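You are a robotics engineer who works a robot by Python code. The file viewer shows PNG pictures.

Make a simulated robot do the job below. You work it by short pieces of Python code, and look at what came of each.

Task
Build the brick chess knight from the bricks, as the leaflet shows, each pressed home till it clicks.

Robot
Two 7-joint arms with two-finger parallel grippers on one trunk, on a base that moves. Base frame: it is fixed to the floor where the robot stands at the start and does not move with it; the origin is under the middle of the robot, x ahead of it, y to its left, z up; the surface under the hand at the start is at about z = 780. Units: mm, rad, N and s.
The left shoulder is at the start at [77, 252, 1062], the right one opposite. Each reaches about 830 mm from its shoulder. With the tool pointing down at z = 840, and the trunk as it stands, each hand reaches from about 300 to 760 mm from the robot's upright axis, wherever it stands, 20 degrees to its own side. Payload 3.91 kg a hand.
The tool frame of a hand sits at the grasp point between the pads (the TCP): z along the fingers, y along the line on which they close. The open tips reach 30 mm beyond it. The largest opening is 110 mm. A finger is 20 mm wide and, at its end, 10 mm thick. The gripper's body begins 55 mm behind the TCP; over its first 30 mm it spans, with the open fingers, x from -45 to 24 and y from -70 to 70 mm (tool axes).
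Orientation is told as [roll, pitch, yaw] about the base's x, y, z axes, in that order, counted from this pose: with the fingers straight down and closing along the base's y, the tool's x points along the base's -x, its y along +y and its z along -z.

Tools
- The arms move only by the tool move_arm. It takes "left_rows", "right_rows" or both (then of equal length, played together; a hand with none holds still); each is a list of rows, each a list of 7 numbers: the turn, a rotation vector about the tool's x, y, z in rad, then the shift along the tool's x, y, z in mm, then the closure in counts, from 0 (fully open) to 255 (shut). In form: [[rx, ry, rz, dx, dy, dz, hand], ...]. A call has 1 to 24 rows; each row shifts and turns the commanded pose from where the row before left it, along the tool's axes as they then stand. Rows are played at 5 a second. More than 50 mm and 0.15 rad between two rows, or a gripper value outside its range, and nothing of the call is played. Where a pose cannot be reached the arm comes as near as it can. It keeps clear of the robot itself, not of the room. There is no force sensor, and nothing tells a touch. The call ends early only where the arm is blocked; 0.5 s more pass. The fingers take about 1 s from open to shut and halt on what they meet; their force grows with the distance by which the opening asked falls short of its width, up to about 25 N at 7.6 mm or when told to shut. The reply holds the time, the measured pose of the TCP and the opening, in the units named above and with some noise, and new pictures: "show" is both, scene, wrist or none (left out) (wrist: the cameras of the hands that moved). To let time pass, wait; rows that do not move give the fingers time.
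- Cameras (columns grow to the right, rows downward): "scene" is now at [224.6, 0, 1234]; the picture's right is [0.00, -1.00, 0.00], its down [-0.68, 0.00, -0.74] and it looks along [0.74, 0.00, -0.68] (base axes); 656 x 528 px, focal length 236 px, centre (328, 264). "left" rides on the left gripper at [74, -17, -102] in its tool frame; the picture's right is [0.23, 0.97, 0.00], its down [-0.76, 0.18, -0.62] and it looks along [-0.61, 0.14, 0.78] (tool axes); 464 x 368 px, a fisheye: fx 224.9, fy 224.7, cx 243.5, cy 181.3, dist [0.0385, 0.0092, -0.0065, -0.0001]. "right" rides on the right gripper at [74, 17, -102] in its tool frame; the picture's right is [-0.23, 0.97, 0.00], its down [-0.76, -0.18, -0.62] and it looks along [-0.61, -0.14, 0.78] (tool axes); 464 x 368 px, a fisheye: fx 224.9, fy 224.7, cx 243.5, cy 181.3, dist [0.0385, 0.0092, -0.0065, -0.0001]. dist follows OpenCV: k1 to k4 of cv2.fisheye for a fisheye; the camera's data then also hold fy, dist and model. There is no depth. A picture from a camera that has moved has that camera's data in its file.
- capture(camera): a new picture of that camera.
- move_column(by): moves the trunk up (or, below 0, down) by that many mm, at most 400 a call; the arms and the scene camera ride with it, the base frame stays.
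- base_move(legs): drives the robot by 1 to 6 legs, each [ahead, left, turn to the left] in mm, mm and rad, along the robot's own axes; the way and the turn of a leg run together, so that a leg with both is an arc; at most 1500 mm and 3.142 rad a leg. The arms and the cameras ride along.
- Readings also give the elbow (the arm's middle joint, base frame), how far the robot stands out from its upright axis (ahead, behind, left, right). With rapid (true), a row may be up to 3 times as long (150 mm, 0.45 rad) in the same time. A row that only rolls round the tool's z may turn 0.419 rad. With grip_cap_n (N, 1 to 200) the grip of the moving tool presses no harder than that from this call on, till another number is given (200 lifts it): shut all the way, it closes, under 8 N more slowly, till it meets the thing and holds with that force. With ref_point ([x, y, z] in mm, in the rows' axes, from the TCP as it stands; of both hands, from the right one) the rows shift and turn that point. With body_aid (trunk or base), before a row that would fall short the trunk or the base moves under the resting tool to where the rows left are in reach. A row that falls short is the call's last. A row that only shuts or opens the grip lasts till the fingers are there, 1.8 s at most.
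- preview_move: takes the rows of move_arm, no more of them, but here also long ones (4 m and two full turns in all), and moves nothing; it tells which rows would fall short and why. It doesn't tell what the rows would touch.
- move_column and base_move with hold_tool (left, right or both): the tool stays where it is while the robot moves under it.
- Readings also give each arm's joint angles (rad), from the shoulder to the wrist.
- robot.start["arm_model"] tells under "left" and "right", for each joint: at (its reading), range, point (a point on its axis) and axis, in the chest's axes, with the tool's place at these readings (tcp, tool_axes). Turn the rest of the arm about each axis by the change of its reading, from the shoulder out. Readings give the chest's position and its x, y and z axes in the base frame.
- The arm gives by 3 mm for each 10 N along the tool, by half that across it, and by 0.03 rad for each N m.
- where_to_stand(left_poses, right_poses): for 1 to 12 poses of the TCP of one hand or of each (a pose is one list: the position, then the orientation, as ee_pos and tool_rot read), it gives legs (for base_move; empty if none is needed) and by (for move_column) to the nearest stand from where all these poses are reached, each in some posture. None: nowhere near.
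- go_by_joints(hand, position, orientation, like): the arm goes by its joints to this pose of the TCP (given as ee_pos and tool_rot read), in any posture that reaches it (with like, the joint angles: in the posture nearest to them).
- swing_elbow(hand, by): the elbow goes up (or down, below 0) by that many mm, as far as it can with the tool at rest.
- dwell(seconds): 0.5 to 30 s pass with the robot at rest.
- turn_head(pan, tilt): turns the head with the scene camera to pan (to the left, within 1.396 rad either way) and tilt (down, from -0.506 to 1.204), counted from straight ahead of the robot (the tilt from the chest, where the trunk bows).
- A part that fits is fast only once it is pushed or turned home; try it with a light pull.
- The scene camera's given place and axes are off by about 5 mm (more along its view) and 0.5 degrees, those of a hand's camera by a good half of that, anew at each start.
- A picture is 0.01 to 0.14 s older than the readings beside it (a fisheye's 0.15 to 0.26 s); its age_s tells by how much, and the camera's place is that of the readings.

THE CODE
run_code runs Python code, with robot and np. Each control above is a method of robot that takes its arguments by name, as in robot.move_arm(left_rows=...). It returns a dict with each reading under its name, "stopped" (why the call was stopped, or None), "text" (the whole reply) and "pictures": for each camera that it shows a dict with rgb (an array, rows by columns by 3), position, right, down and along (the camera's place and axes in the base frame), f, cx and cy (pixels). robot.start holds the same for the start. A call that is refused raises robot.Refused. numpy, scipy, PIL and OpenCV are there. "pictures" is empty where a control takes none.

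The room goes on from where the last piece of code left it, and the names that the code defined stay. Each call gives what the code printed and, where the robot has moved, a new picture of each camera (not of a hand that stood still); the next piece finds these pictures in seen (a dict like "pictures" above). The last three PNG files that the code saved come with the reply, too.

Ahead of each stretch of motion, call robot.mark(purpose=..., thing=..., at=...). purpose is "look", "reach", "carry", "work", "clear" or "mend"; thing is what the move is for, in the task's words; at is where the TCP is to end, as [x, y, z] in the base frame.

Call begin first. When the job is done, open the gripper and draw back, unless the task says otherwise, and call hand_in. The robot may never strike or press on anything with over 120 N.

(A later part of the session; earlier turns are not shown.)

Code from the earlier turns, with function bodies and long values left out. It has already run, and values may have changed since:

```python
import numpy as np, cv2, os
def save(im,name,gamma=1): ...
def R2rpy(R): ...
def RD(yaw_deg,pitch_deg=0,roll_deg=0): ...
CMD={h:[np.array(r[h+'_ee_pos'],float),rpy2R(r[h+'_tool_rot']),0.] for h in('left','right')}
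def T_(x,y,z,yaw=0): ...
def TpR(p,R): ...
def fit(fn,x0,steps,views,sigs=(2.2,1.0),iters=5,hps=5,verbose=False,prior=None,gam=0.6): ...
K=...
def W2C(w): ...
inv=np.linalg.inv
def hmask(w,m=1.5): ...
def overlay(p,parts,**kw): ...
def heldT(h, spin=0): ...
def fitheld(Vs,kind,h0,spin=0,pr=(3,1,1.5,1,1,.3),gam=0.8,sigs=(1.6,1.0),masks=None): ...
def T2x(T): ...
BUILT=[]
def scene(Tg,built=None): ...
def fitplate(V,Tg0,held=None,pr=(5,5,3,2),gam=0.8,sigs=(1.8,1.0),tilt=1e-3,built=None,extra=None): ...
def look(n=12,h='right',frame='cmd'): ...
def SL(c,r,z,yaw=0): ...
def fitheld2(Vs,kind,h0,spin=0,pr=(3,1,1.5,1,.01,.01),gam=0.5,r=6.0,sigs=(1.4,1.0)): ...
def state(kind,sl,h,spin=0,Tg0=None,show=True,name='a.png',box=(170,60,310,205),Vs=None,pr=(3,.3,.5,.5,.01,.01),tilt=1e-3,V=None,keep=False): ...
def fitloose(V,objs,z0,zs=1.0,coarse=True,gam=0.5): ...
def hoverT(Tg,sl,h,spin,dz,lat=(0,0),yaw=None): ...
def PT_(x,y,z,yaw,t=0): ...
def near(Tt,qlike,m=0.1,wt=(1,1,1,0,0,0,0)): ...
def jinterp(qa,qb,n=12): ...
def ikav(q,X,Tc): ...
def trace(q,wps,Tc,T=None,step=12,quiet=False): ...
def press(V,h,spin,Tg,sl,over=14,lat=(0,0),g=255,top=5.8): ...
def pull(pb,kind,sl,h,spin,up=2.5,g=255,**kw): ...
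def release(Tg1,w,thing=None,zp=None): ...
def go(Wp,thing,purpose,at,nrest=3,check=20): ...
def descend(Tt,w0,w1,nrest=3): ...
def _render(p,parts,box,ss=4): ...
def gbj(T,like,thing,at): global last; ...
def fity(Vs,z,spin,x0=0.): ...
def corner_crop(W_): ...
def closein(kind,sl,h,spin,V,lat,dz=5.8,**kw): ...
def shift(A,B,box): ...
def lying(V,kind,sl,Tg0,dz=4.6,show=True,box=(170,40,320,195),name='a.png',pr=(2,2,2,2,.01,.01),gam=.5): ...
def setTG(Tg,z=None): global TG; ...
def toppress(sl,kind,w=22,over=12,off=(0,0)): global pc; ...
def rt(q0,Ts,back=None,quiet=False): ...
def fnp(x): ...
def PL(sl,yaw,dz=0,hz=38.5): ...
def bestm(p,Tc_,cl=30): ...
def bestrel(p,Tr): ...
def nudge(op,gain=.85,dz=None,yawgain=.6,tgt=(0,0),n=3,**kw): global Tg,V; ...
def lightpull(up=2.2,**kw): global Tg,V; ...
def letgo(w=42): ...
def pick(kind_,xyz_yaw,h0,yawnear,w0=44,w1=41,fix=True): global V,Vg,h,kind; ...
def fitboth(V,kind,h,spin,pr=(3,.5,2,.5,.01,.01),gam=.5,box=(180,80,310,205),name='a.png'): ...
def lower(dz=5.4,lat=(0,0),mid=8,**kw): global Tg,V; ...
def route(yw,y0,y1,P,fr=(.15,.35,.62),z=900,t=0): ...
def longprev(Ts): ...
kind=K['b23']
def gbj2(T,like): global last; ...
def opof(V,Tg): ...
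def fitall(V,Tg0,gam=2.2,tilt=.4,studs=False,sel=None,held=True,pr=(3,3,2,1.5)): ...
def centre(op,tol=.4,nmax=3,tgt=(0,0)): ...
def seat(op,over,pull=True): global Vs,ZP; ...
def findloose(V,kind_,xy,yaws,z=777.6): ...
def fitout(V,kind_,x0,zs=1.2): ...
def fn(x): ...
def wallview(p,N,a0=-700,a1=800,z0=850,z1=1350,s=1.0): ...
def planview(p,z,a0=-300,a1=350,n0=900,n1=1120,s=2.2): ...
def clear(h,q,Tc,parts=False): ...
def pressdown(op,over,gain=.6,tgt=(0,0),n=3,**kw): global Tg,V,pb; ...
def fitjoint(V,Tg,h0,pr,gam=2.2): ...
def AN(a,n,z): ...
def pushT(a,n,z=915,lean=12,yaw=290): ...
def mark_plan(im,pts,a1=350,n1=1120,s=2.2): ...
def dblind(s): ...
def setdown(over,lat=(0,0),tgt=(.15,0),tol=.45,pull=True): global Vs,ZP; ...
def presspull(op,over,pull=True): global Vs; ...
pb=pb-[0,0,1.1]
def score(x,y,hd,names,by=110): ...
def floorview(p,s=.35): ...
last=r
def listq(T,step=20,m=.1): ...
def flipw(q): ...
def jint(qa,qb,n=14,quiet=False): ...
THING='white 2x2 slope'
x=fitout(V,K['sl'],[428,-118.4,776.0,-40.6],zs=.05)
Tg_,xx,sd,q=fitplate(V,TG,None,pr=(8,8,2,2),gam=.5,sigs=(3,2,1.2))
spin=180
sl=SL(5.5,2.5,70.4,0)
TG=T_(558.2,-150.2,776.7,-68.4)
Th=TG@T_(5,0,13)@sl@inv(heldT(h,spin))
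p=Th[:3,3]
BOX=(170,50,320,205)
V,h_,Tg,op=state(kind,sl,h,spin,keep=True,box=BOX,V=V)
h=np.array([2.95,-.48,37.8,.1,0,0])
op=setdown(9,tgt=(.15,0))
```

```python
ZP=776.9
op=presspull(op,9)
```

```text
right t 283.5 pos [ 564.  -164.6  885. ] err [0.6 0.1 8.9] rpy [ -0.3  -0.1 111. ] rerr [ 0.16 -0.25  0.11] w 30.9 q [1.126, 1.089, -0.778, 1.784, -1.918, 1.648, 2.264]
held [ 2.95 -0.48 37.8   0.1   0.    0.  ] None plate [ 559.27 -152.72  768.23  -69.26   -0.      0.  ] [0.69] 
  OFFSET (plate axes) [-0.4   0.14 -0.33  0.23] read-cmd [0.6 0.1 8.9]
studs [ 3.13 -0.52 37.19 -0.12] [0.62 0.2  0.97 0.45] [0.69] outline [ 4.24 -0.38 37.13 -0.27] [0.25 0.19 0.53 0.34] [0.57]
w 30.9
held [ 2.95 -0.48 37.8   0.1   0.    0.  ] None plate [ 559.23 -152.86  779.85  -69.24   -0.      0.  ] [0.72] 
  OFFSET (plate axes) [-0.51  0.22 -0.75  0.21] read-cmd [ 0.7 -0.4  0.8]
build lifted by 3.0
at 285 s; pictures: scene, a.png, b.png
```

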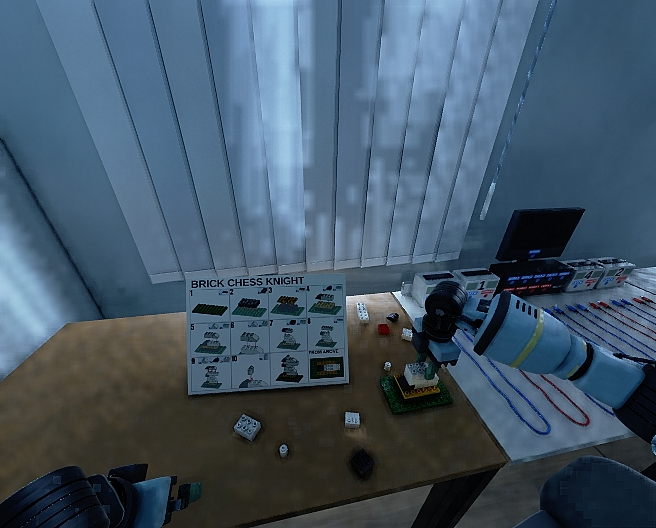

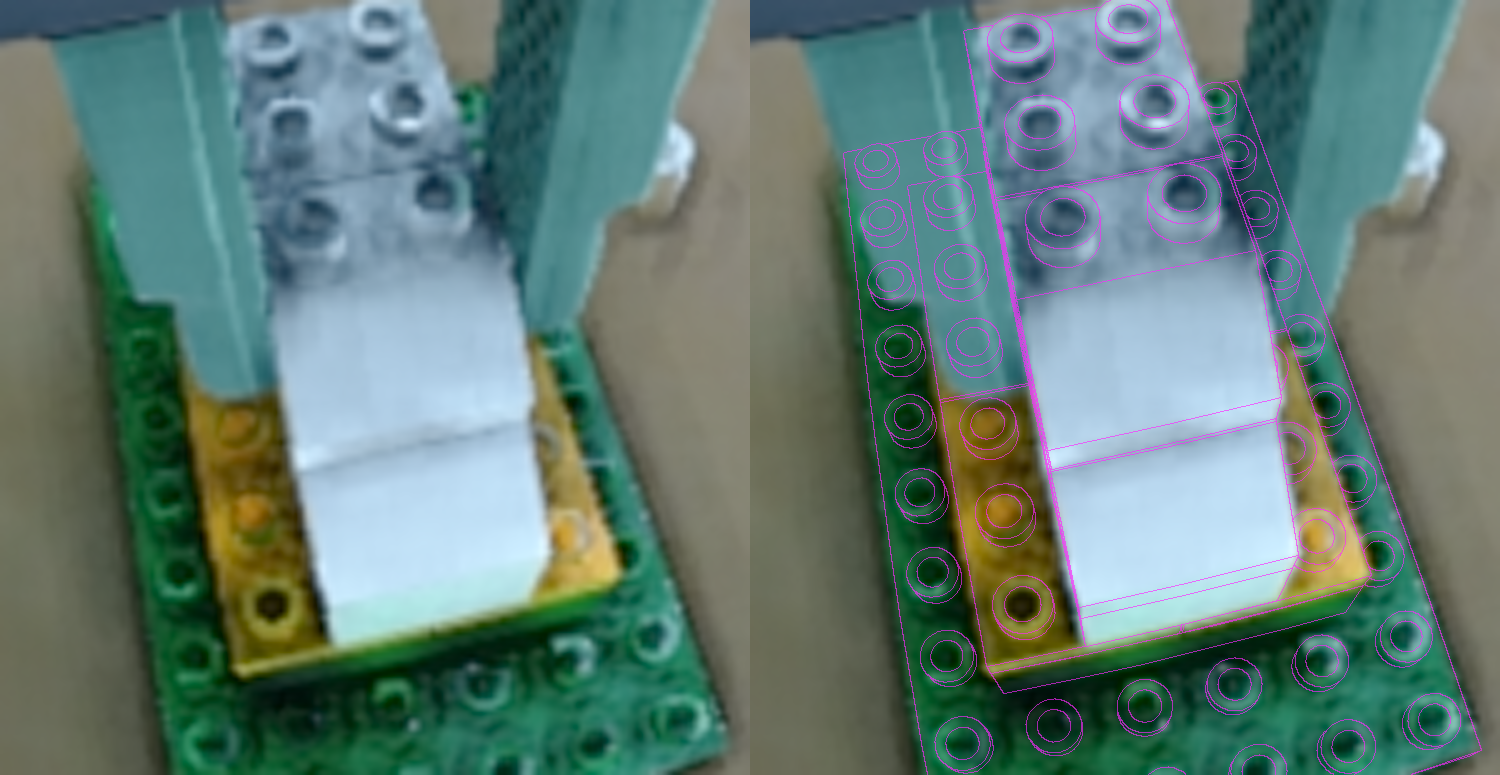

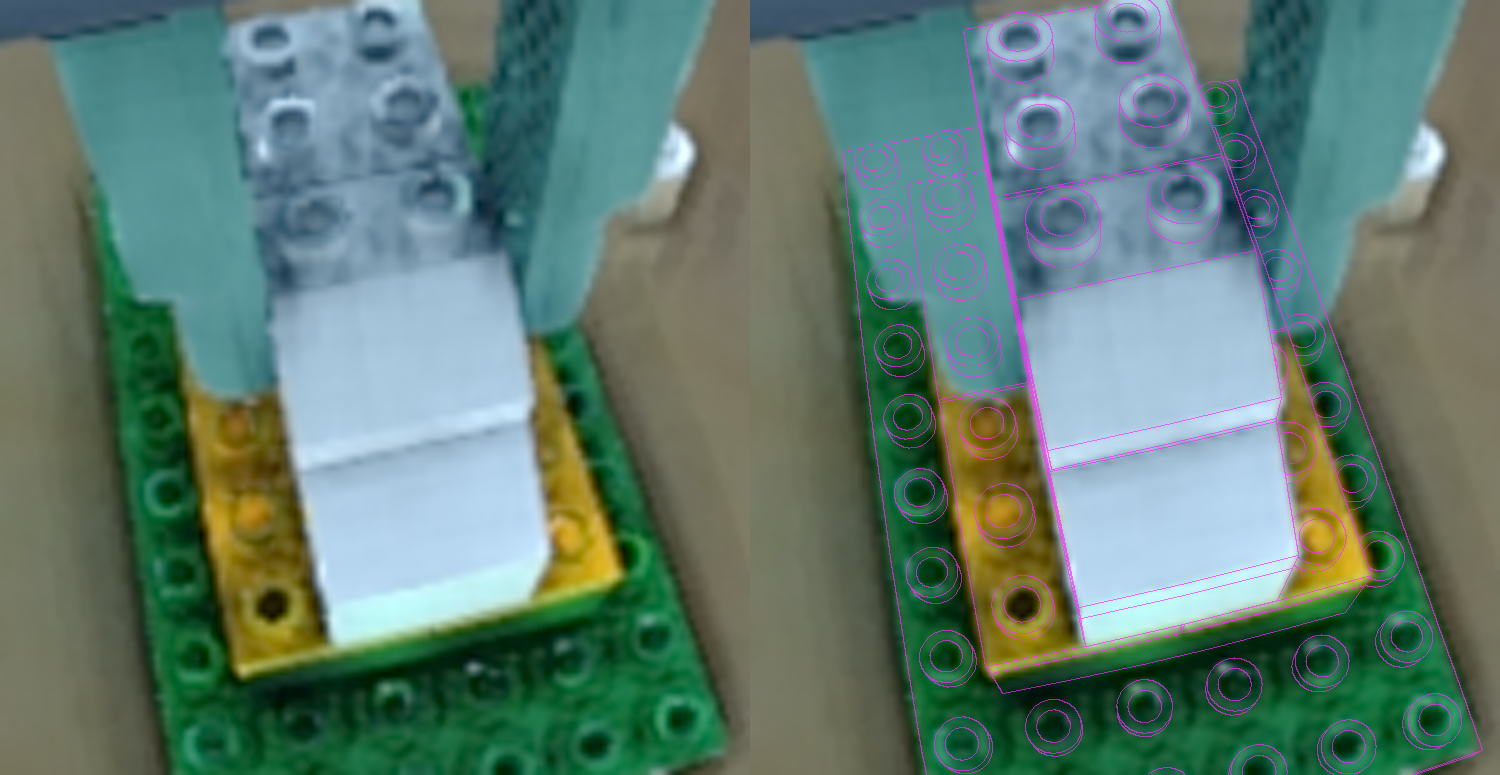

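```python
BUILT.append(('ws2',kind,sl.copy()));TG=T_(559.25,-152.8,776.9,-69.2)
pn,Rn=letgo()
THING='black 2x2 brick'
# TCP is to stand 8 mm off the brick's middle, toward the camera side
go([(TpR(pn+[0,0,18],Rn),W2C(44),22),(TpR(pn+[-6,4,38],Rn),W2C(46),30),(PT_(490,-112,925,122),W2C(48),44),(PT_(378,-30,862,137),W2C(48),44)],THING,'reach',[378,-30,816])
V=look(16)
x,ov=findloose(V,K['b22'],(371,-22),[47,35,60],z=776.5)
x=fitout(V,K['b22'],[x[0],x[1],776.5,x[2]])
save(overlay(V,[('o',K['b22'],T_(*x))],s=8),'a.png')
print(V['read'][:3,3]-V['cmd'][:3,3])
```

```text
sim worst clear 120 margin 0.22 err 0.000 dq 0.05 q6min 1.67 [ 1.17  0.78 -1.06  2.2  -2.08  1.79  2.49]
right t 288.2 pos [376.5 -30.  863.3] err [-1.5  0.   1.3] rpy [  0.    0.2 136.7] rerr [-0.12 -0.13 -0.35] w 47.4 q [1.131, 0.771, -1.019, 2.204, -2.098, 1.817, 2.484]
clear arm 232 hand 142 chest [-10.1, -31.0, 1181.9] Lelbow along 407 fk-read [ 0.8  0.4 -0.1]
[(0.72, [368.4, -21.6, 37.4]), (0.69, [368.0, -22.0, 36.5]), (0.68, [369.1, -21.8, 42.2])]
linear outline [367.44 -20.93 776.18  34.89] [0.15 0.17 0.42 0.3 ] [0.71]
[-1.5  0.   1.3]
at 288 s; pictures: scene, right, a.png
```

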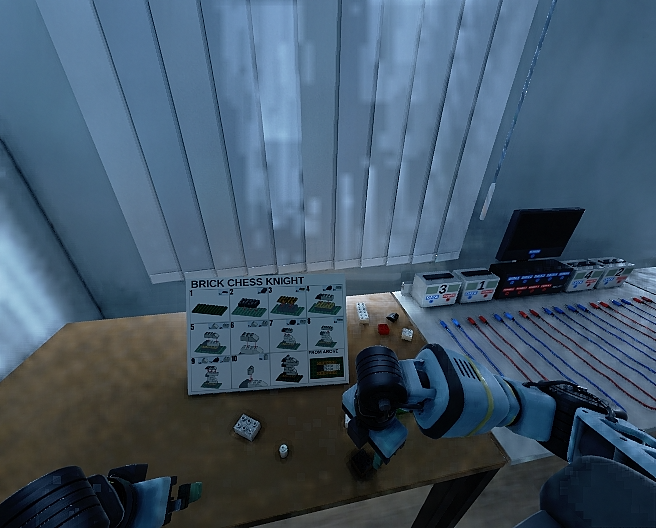

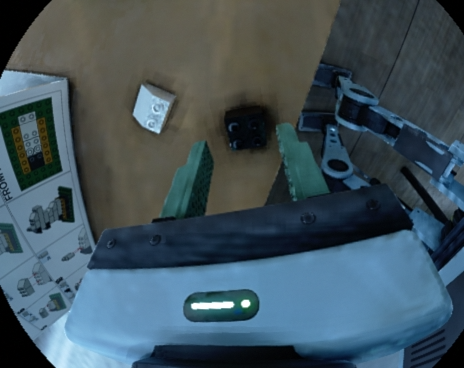

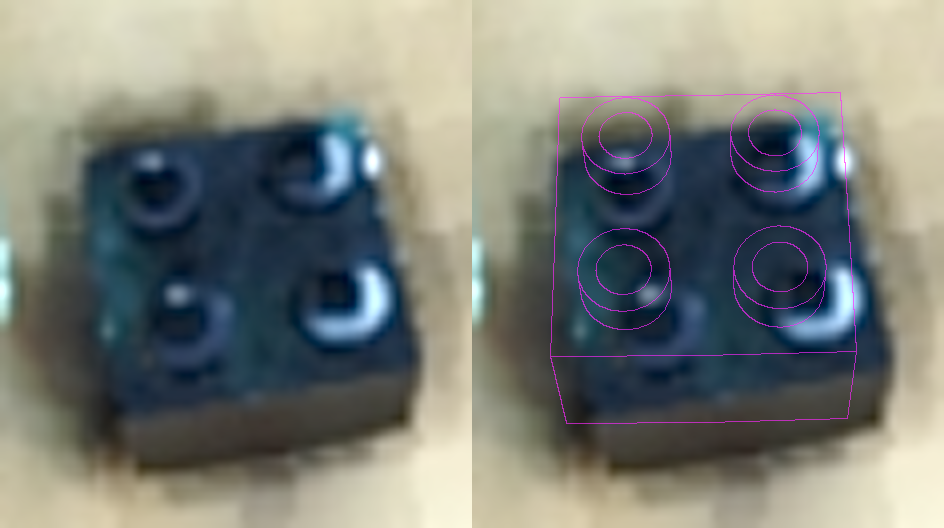

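```python
o=[]
for st in [(372,-26,45),(371,-27,43),(373,-24,47)]:
    x0=np.array(st,float)
    x,sd,q=fit(lambda x:[(V,[('o',K['b22'],T_(x[0],x[1],775.9,x[2]))])],x0,[.4,.4,1],[dict(mask=V['mask'])],sigs=(1.8,1.0),iters=7,prior=(x0,[20,20,40]),gam=.5)
    print(x.round(2),q);o.append((q[0],x))
x=max(o,key=lambda a:a[0])[1]
xs,ovs=fitloose(V,[(K['b22'],x)],775.9,zs=.3,coarse=False)
save(np.vstack([overlay(V,[('o',K['b22'],T_(x[0],x[1],775.9,x[2]))],s=8)]),'a.png')
```

```text
[371.46 -23.75  44.81] [0.72]
[371.37 -23.71  44.65] [0.72]
[371.34 -23.76  45.35] [0.71]
outline [[371.5, -23.8, 44.8]] | studs z 775.91(0.29) [[371.5, -23.89, 45.45]] [0.56]
at 288 s; pictures: a.png
```

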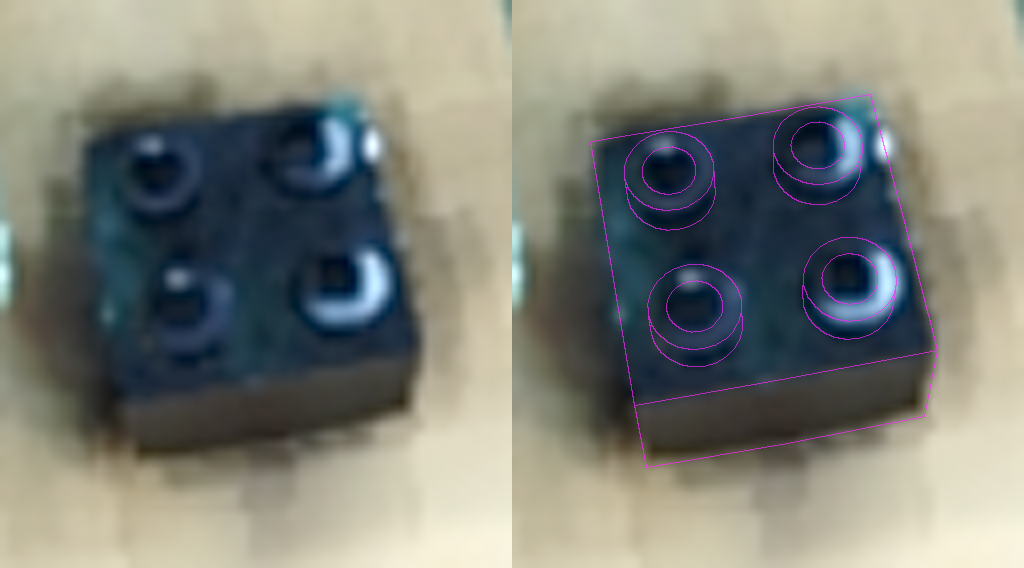

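```python
spin=0;sl=SL(2.5,2.5,89.6,0)
hh,hb=pick(K['b22'],(370.3,-23.6,776.8,135.2),[-7.5,-.35,38.5,0,0,0],135)
hk,sd,q=fitheld([V],kind,hh,spin,pr=(3,.5,1.5,.5,.01,.01),gam=.5,masks=[hmask(V['w'],m=.8)],sigs=(1.4,1.0));print(hk.round(2),q)
save(overlay(V,[('H',kind,V['tool']@heldT(hk,spin))],s=6,box=(180,80,310,205)),'a.png')
```

```text
right t 289.7 pos [375.8 -29.8 815.1] err [ 0.4 -0.7 -0.2] rpy [  0.1   0.  135. ] rerr [-0.08  0.08 -0.15] w 40.9 q [1.054, 0.764, -1.063, 2.135, -2.201, 1.723, 2.466]
right t 290.7 pos [375.8 -29.8 815.3] err [ 0.4 -0.7  0. ] rpy [  0.1   0.  135. ] rerr [-0.08  0.08 -0.15] w 30.5 q [1.054, 0.764, -1.063, 2.135, -2.201, 1.723, 2.466]
clear arm 209 hand 133 chest [-10.2, -31.0, 1181.9] Lelbow along 407 fk-read [-0.2  0.3  1.2]
studs [-3.68  0.3  34.29 -0.55] [0.41 0.13 0.64 0.33] [0.79] outline [-0.88  0.35 29.96 -0.38] [0.1  0.1  0.19 0.19] [0.85]
[-4.95  0.04 35.9  -0.57  0.   -0.  ] [0.83]
at 291 s; pictures: scene, right, a.png
```

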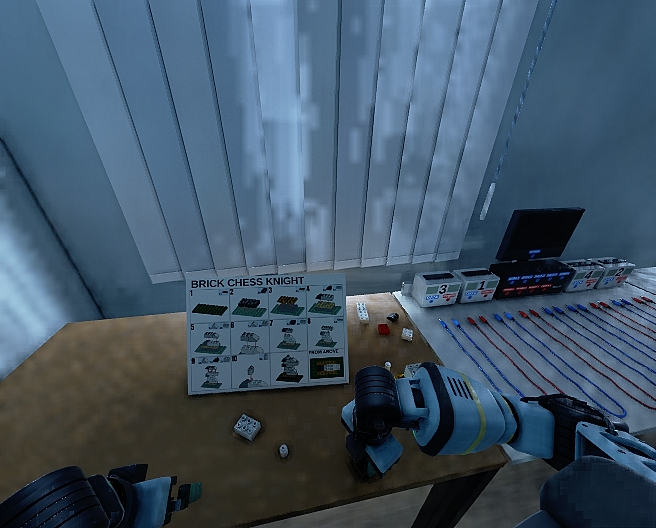

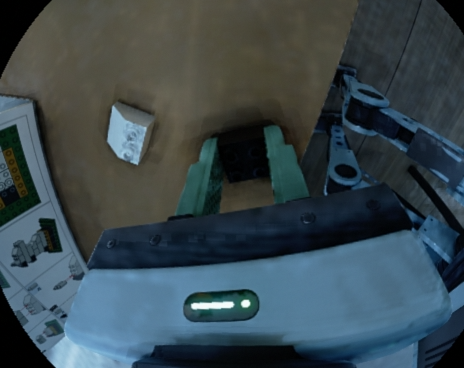

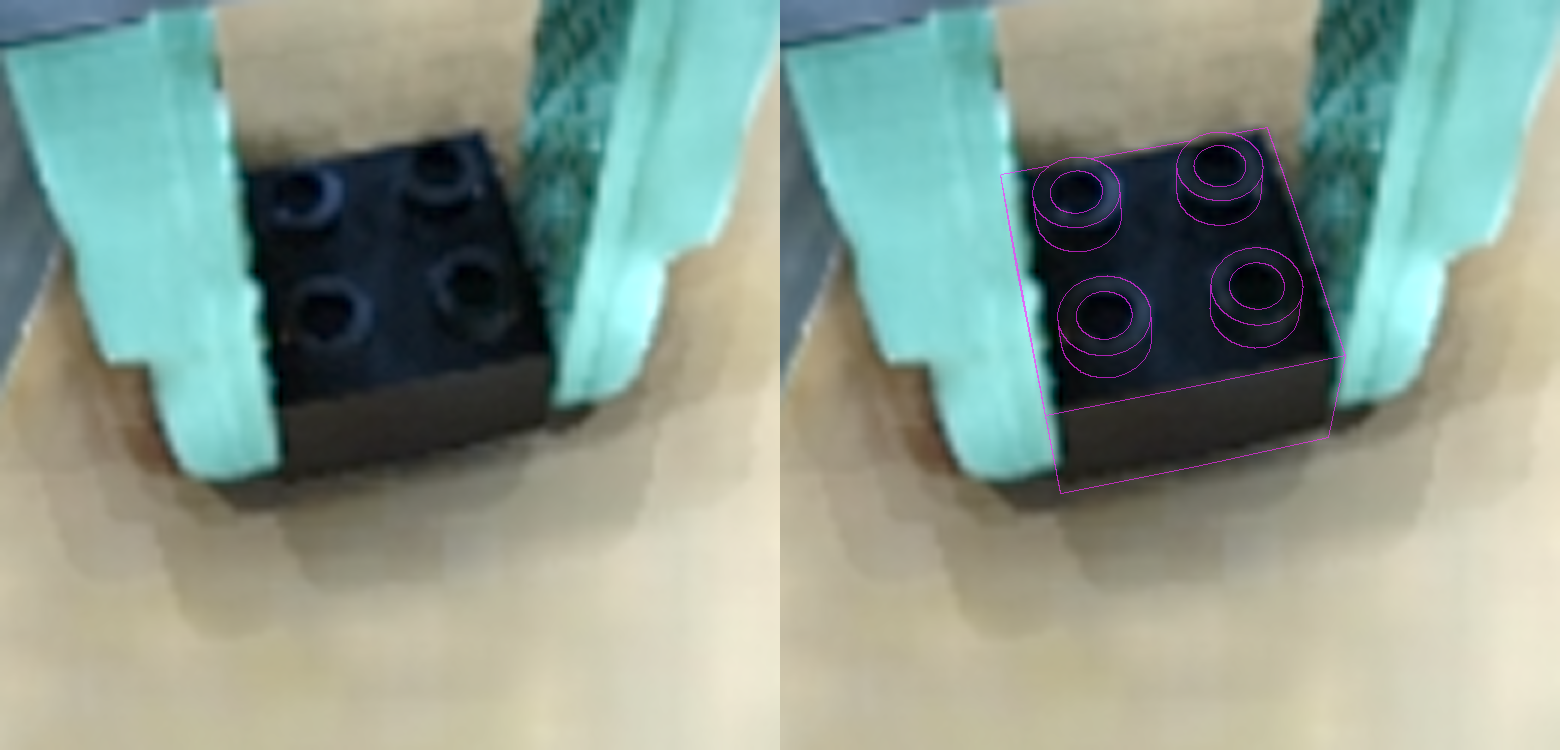

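```python
h,sd,q=fitheld2([V],kind,[-6.4,-.3,38.1,-.3,0,0],spin,pr=(3,.5,.05,.5,.01,.01),gam=.5);print(h.round(2),q)
Th=hoverT(TG,sl,h,spin,12,(0,0),yaw=111);p=Th[:3,3];print(p,np.degrees(R2rpy(Th[:3,:3])))
go([(PT_(382,-34,850,134),255,36),(PT_(460,-88,922,122),255,44),(TpR(p+[-22,12,14],RD(113)),255,40),(TpR(p+[0,0,6],Th[:3,:3]),255,24),(Th,255,10)],THING,'carry',p-[0,0,12])
V=look(20)
hh,sd,q=fitheld2([V],kind,h,spin,pr=(3,.5,.05,.5,.01,.01),gam=.5);print(hh.round(2),q)
hb,sd,q=fitheld([V],kind,h,spin,pr=(3,.5,.05,.5,.01,.01),gam=1.0,masks=[hmask(V['w'],m=.8)],sigs=(1.4,1.0));print(hb.round(2),q)
V,h_,Tg,op=state(kind,sl,h,spin,keep=True,box=BOX,V=V)
```

```text
[-6.5  -0.32 38.1  -0.49 -0.   -0.  ] [0.8]
[ 549.95000774 -129.05606365  916.59573912] [ -0.00015791   0.0000736  111.28692545]
sim worst clear 114 margin 0.22 err 0.000 dq 0.04 q6min 1.72 [ 1.27  1.05 -0.86  1.84 -1.87  1.72  2.38]
right t 293.2 pos [ 550.1 -129.4  917.3] err [ 0.1 -0.3  0.7] rpy [  0.   -0.1 111.2] rerr [ 0.11  0.04 -0.13] w 30.5 q [1.196, 1.011, -0.756, 1.836, -1.913, 1.78, 2.358]
clear arm 180 hand 115 chest [-10.1, -31.0, 1181.9] Lelbow along 407 fk-read [ 0.4 -0.8 -0.1]
[-6.31 -0.35 38.1  -0.46 -0.   -0.  ] [0.81]
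[-6.47 -0.31 38.12 -0.16  0.   -0.  ] [0.84]
held [-6.5  -0.32 38.1  -0.49 -0.   -0.  ] None plate [ 558.91 -152.63  777.49  -68.73   -0.      0.  ] [0.74] 
  OFFSET (plate axes) [ 0.28  0.52 11.41 -0.47] read-cmd [ 0.1 -0.3  0.7]
at 293 s; pictures: scene, right, a.png
```

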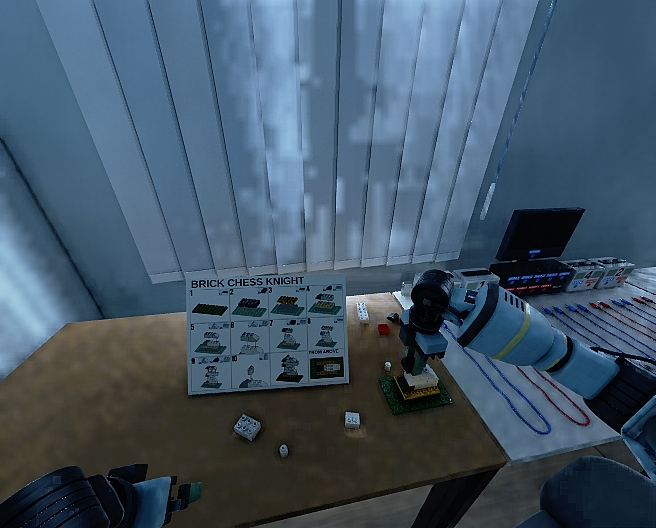

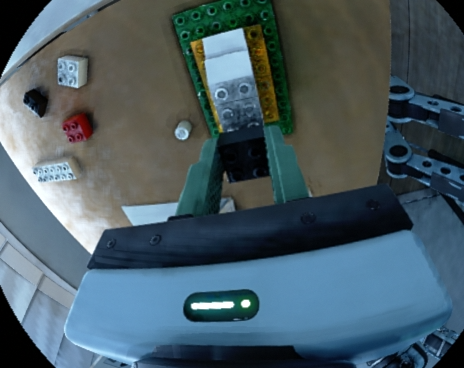

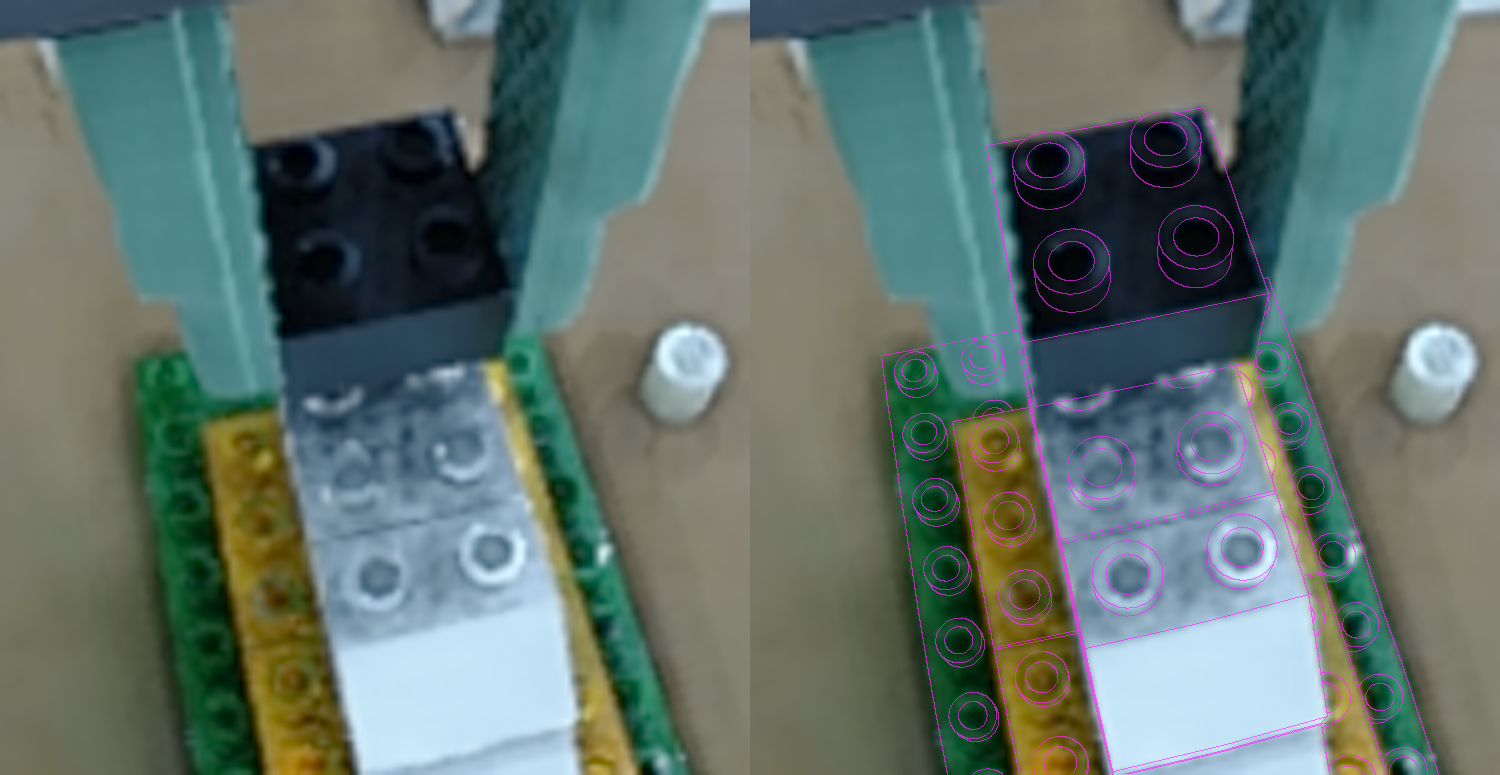

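```python
h=np.array([-6.43,-.33,38.1,-.3,0,0]);ZP=776.7;print(setTG(T_(*(Tg[:3,3]-[0,0,0]),T2x(Tg)[3]),z=Tg[2,3]))
TG=T_(0.1,-0.3,0)@TG;TG[2,3]=777.3
BOX=(170,20,320,190)
op=setdown(7,tgt=(0,0.05))
```

```text
[ 558.91 -152.63  777.49  -68.73]
right t 294.3 pos [ 548.9 -129.9  909.8] err [-0.6 -0.7 -0.8] rpy [  0.   -0.1 111.6] rerr [ 0.11  0.04 -0.01] w 30.5 q [1.183, 1.012, -0.759, 1.834, -1.92, 1.765, 2.347]
held [-6.43 -0.33 38.1  -0.3   0.    0.  ] None plate [ 559.35 -152.51  777.97  -69.07   -0.      0.  ] [0.76] 
  OFFSET (plate axes) [ 0.27 -0.61  4.93  0.34] read-cmd [-0.6 -0.7 -0.8]
right t 295.2 pos [ 548.9 -130.   909.9] err [-1.  -1.2 -0.8] rpy [  0.    0.  111.6] rerr [0.   0.   0.19] w 30.5 q [1.183, 1.012, -0.759, 1.834, -1.92, 1.765, 2.347]
held [-6.43 -0.33 38.1  -0.3   0.    0.  ] None plate [ 559.72 -151.94  777.49  -69.24   -0.      0.  ] [0.77] 
  OFFSET (plate axes) [ 0.43 -0.67  5.48  0.31] read-cmd [-1.  -1.2 -0.8]
right t 296.1 pos [ 550.1 -129.9  910.4] err [-0.3 -1.7  0.2] rpy [ -0.1   0.  111.2] rerr [ 0.02 -0.05 -0.03] w 30.5 q [1.187, 1.007, -0.761, 1.831, -1.923, 1.766, 2.356]
held [-6.43 -0.33 38.1  -0.3   0.    0.  ] None plate [ 559.32 -152.5   777.38  -68.77   -0.      0.  ] [0.73] 
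  OFFSET (plate axes) [-0.33  0.8   5.11 -0.35] read-cmd [-0.3 -1.7  0.2]
right t 297.0 pos [ 549.2 -129.9  910.4] err [-0.7 -1.2  0.3] rpy [ -0.1   0.  111.2] rerr [ 0.02 -0.05 -0.24] w 30.5 q [1.185, 1.007, -0.761, 1.829, -1.923, 1.765, 2.354]
held [-6.43 -0.33 38.1  -0.3   0.    0.  ] None plate [ 559.11 -152.96  777.6   -68.73   -0.      0.  ] [0.73] 
  OFFSET (plate axes) [-0.39  0.52  4.78 -0.18] read-cmd [-0.7 -1.2  0.3]
right t 297.9 pos [ 550.5 -129.2  910.3] err [ 0.8 -0.1  2.2] rpy [ -0.1   0.  111.7] rerr [ 0.02 -0.05  0.21] w 30.5 q [1.183, 1.009, -0.761, 1.833, -1.925, 1.763, 2.347]
held [-6.43 -0.33 38.1  -0.3   0.    0.  ] None plate [ 559.25 -153.56  775.96  -69.19   -0.      0.  ] [0.77] 
  OFFSET (plate axes) [-0.73  0.02  4.44  0.35] read-cmd [ 0.8 -0.1  2.2]
DRIFTED
at 298 s; pictures: scene, right, a.png
```

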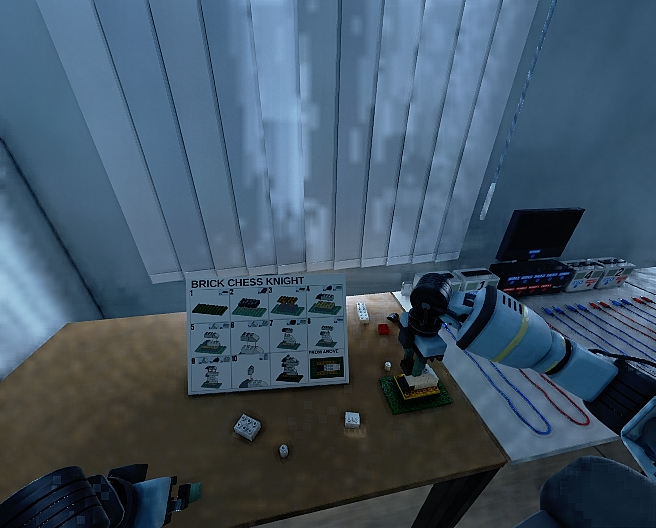

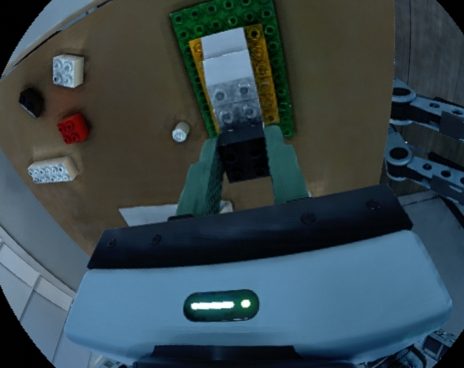

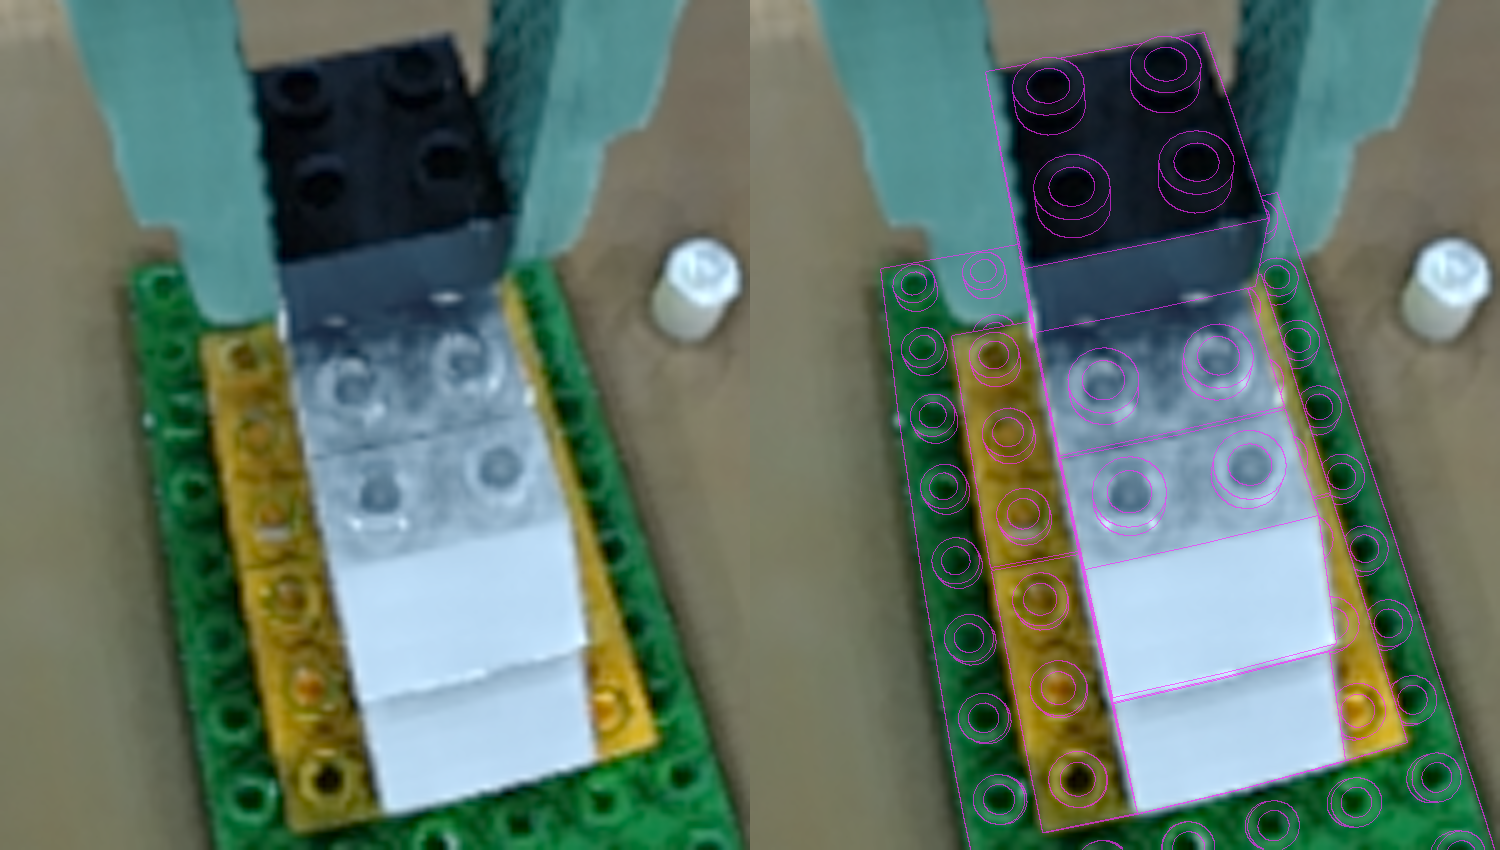

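```python
op=nudge(op,gain=1.05,dz=op[2]+.5,tgt=(0,0),yawgain=.2)
ZP=777.5
print(opof(V,T_(Tg[0,3],Tg[1,3],ZP,T2x(Tg)[3])).round(2),CMD['right'][0])
```

```text
right t 298.8 pos [ 550.6 -129.3  910.3] err [0.7 0.5 1.7] rpy [ -0.1  -0.1 111.7] rerr [ 0.07 -0.03  0.28] w 30.5 q [1.183, 1.009, -0.761, 1.833, -1.922, 1.761, 2.346]
held [-6.43 -0.33 38.1  -0.3   0.    0.  ] None plate [ 559.46 -154.4   776.69  -69.2    -0.      0.  ] [0.79] 
  OFFSET (plate axes) [-0.82  0.1   4.21  0.29] read-cmd [0.7 0.5 1.7]
[-0.82  0.1   3.4   0.29  0.    0.  ] [ 549.93669565 -129.78357101  908.60101856]
at 299 s; pictures: scene, a.png
```

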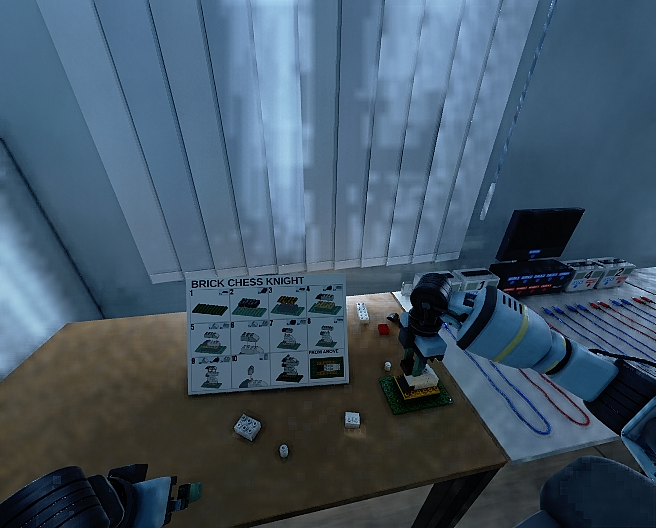

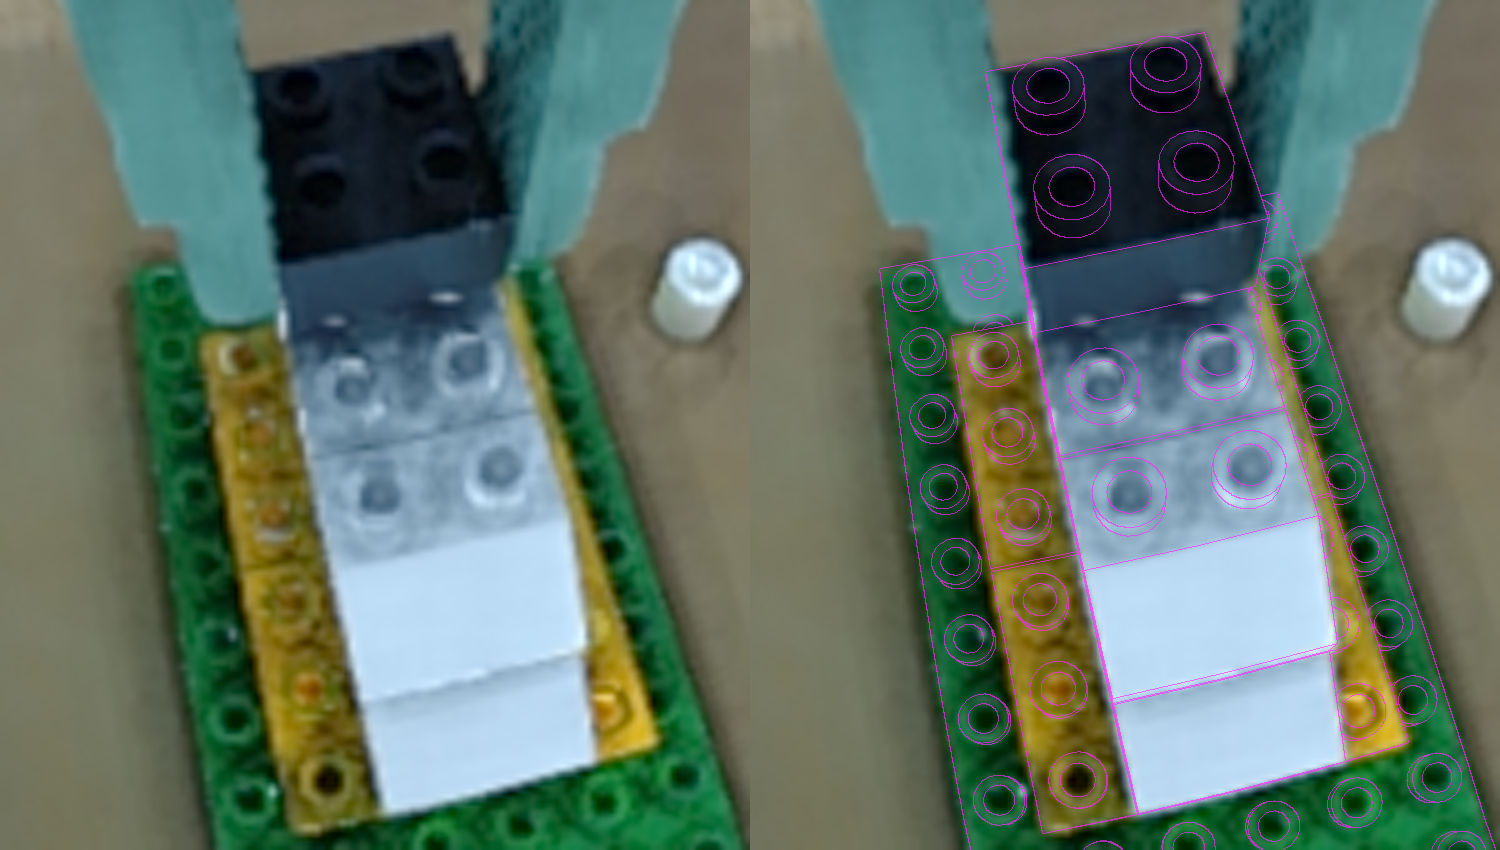

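```python
op=nudge(op,gain=1.05,dz=op[2]+.7,tgt=(0,0),yawgain=0)
print(opof(V,T_(Tg[0,3],Tg[1,3],ZP,T2x(Tg)[3])).round(2),CMD['right'][0])
```

```text
right t 299.7 pos [ 549.9 -130.3  908.1] err [-0.2  0.3 -1.2] rpy [ -0.1   0.  111.6] rerr [ 0.02 -0.05  0.16] w 30.5 q [1.18, 1.012, -0.759, 1.833, -1.922, 1.759, 2.344]
held [-6.43 -0.33 38.1  -0.3   0.    0.  ] None plate [ 559.32 -153.36  778.11  -69.05   -0.      0.  ] [0.78] 
  OFFSET (plate axes) [ 1.06 -0.16  3.49  0.15] read-cmd [-0.2  0.3 -1.2]
[ 1.06 -0.16  4.1   0.15  0.    0.  ] [ 550.14796479 -130.62890439  909.30101856]
at 300 s; pictures: scene, a.png
```

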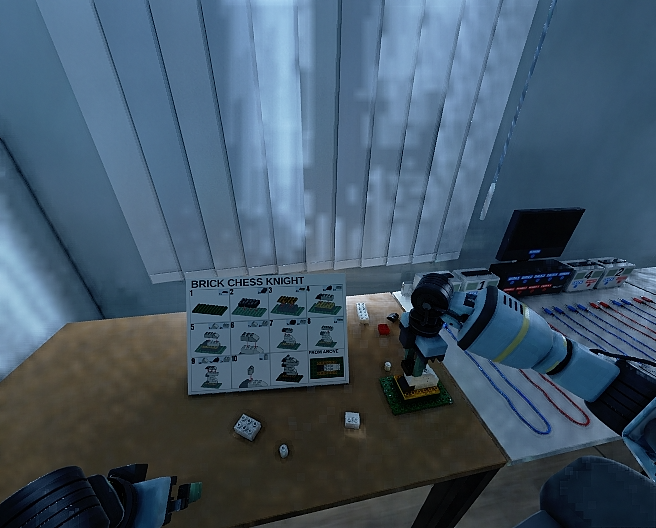

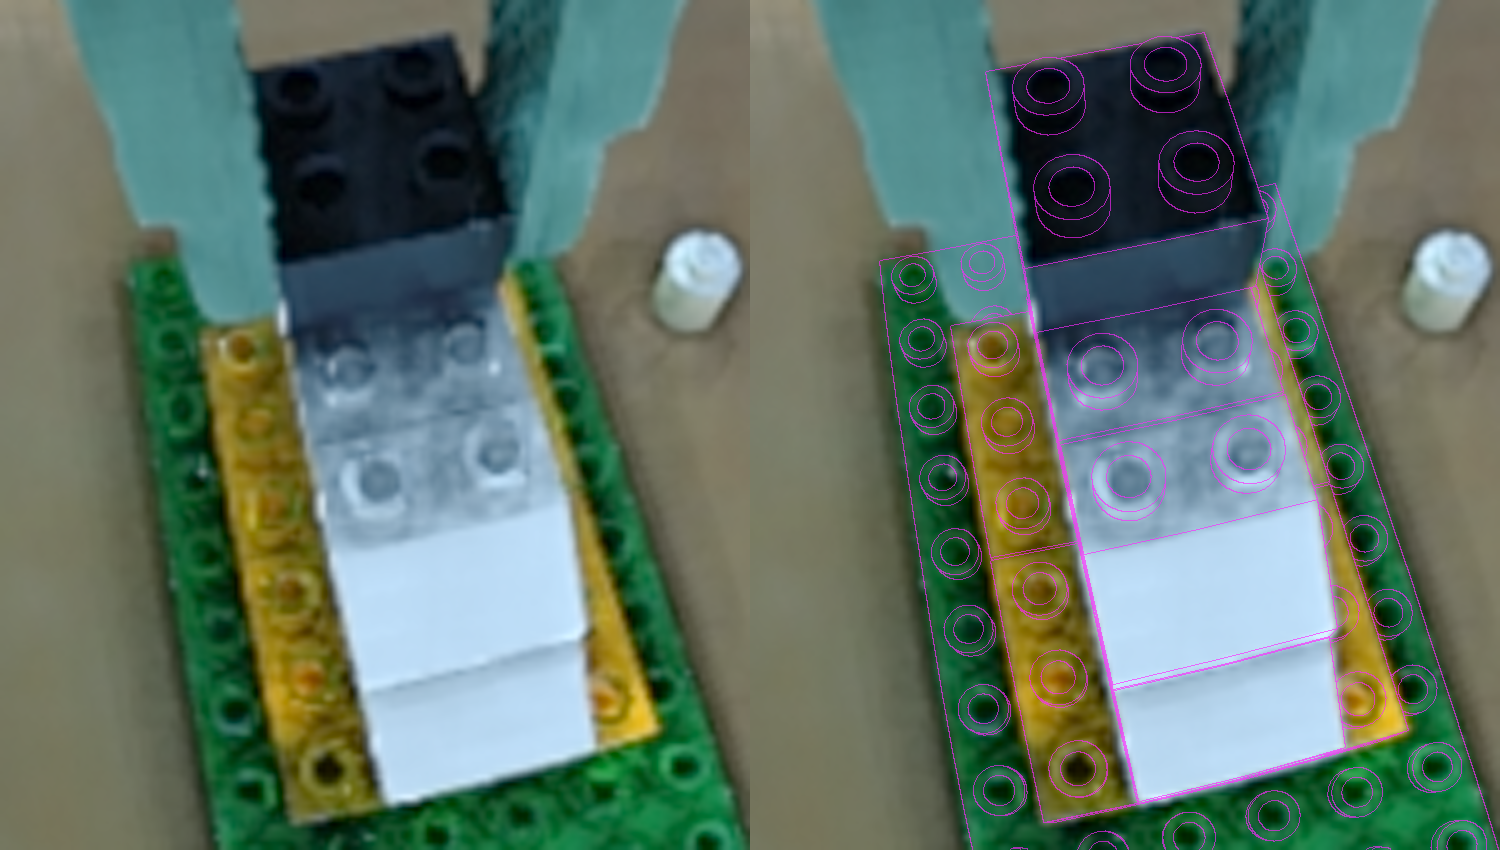

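```python
ZP=778.6
op2=op.copy();op2[:3]=[.5,-.16,3.3]
op=pressdown(op2,7,gain=.6)
```

```text
right t 301.2 pos [ 549.9 -130.3  904.8] err [-0.2  0.   5.8] rpy [ -0.1   0.1 111.5] rerr [-0.09 -0.1   0.11] w 30.5 q [1.176, 1.009, -0.763, 1.824, -1.929, 1.752, 2.34]
held [-6.43 -0.33 38.1  -0.3   0.    0.  ] None plate [ 559.32 -153.04  770.76  -68.96   -0.      0.  ] [0.78] 
  OFFSET (plate axes) [ 1.05 -0.13  0.54  0.05] read-cmd [-0.2  0.   5.8]
studs [-5.68 -0.14 37.24 -0.09] [0.33 0.1  0.47 0.32] [0.84] outline [-3.89  0.25 34.82  0.27] [0.14 0.13 0.21 0.28] [0.84]
w 30.5
at 301 s; pictures: scene, right, a.png
```

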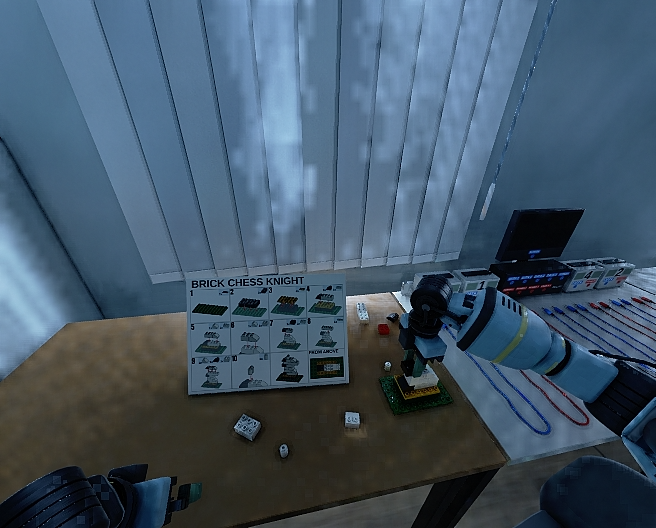

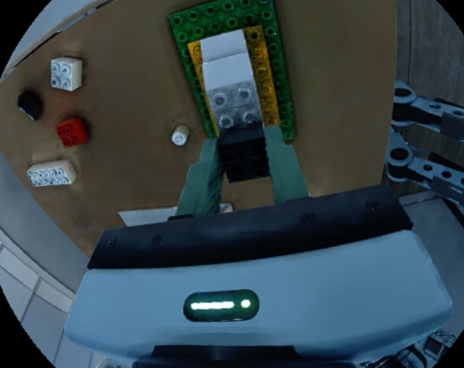

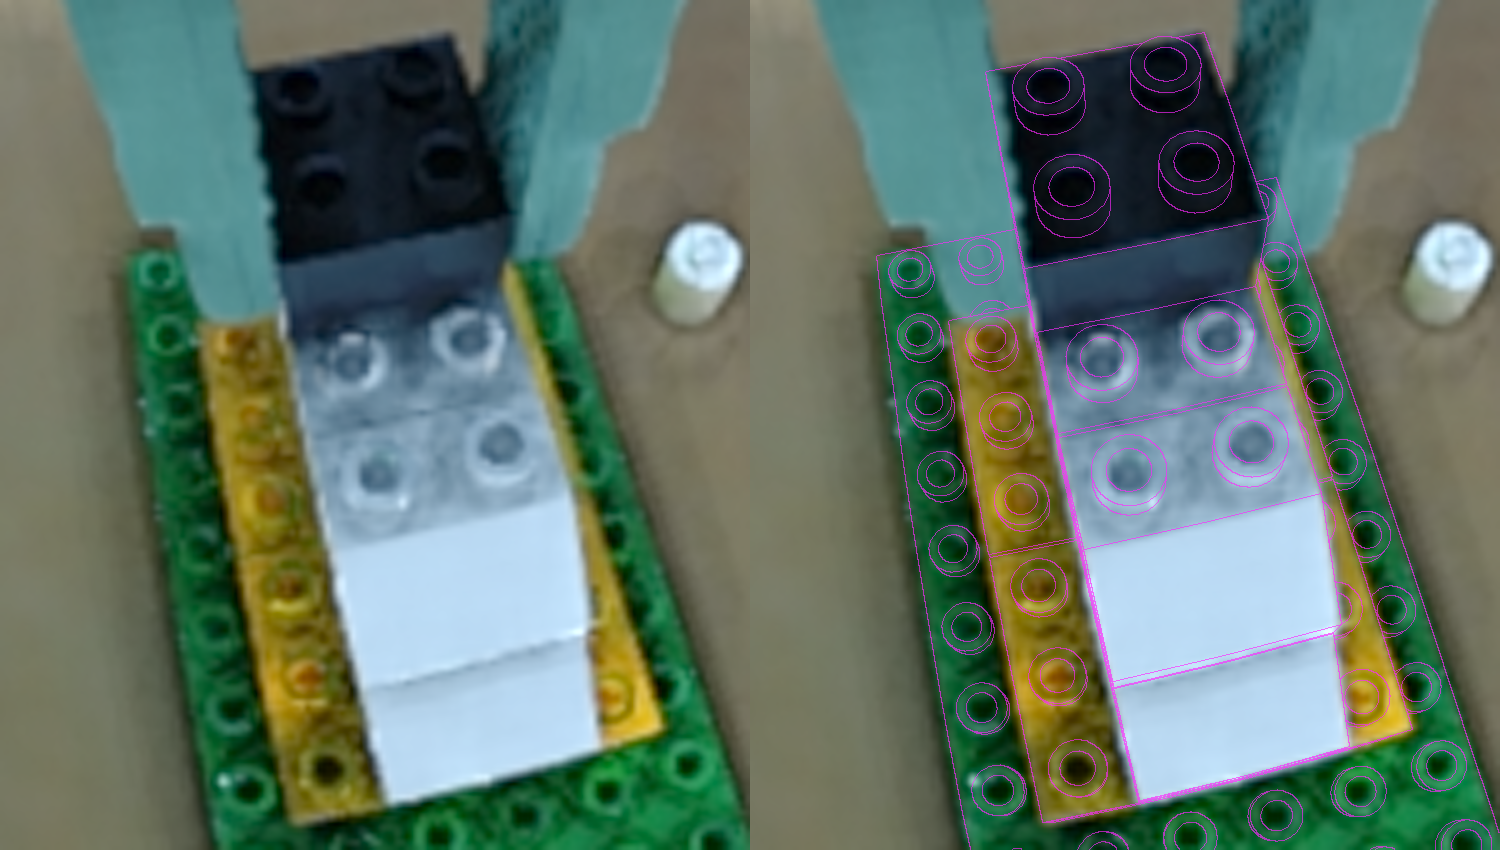

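```python
Vp=V
op=lightpull(up=1.6,name='b.png');print(last['right_ee_pos'],pb)
```

```text
held [-6.43 -0.33 38.1  -0.3   0.    0.  ] None plate [ 559.21 -151.87  778.21  -69.     -0.      0.  ] [0.75] 
  OFFSET (plate axes) [ 2.19 -0.46  1.69  0.09] read-cmd [-1.5  0.7 -0.8]
build lifted by -0.4
[548.6, -129.6, 906.8] [ 550.12860186 -130.31451438  906.00101856]
at 303 s; pictures: scene, b.png
```

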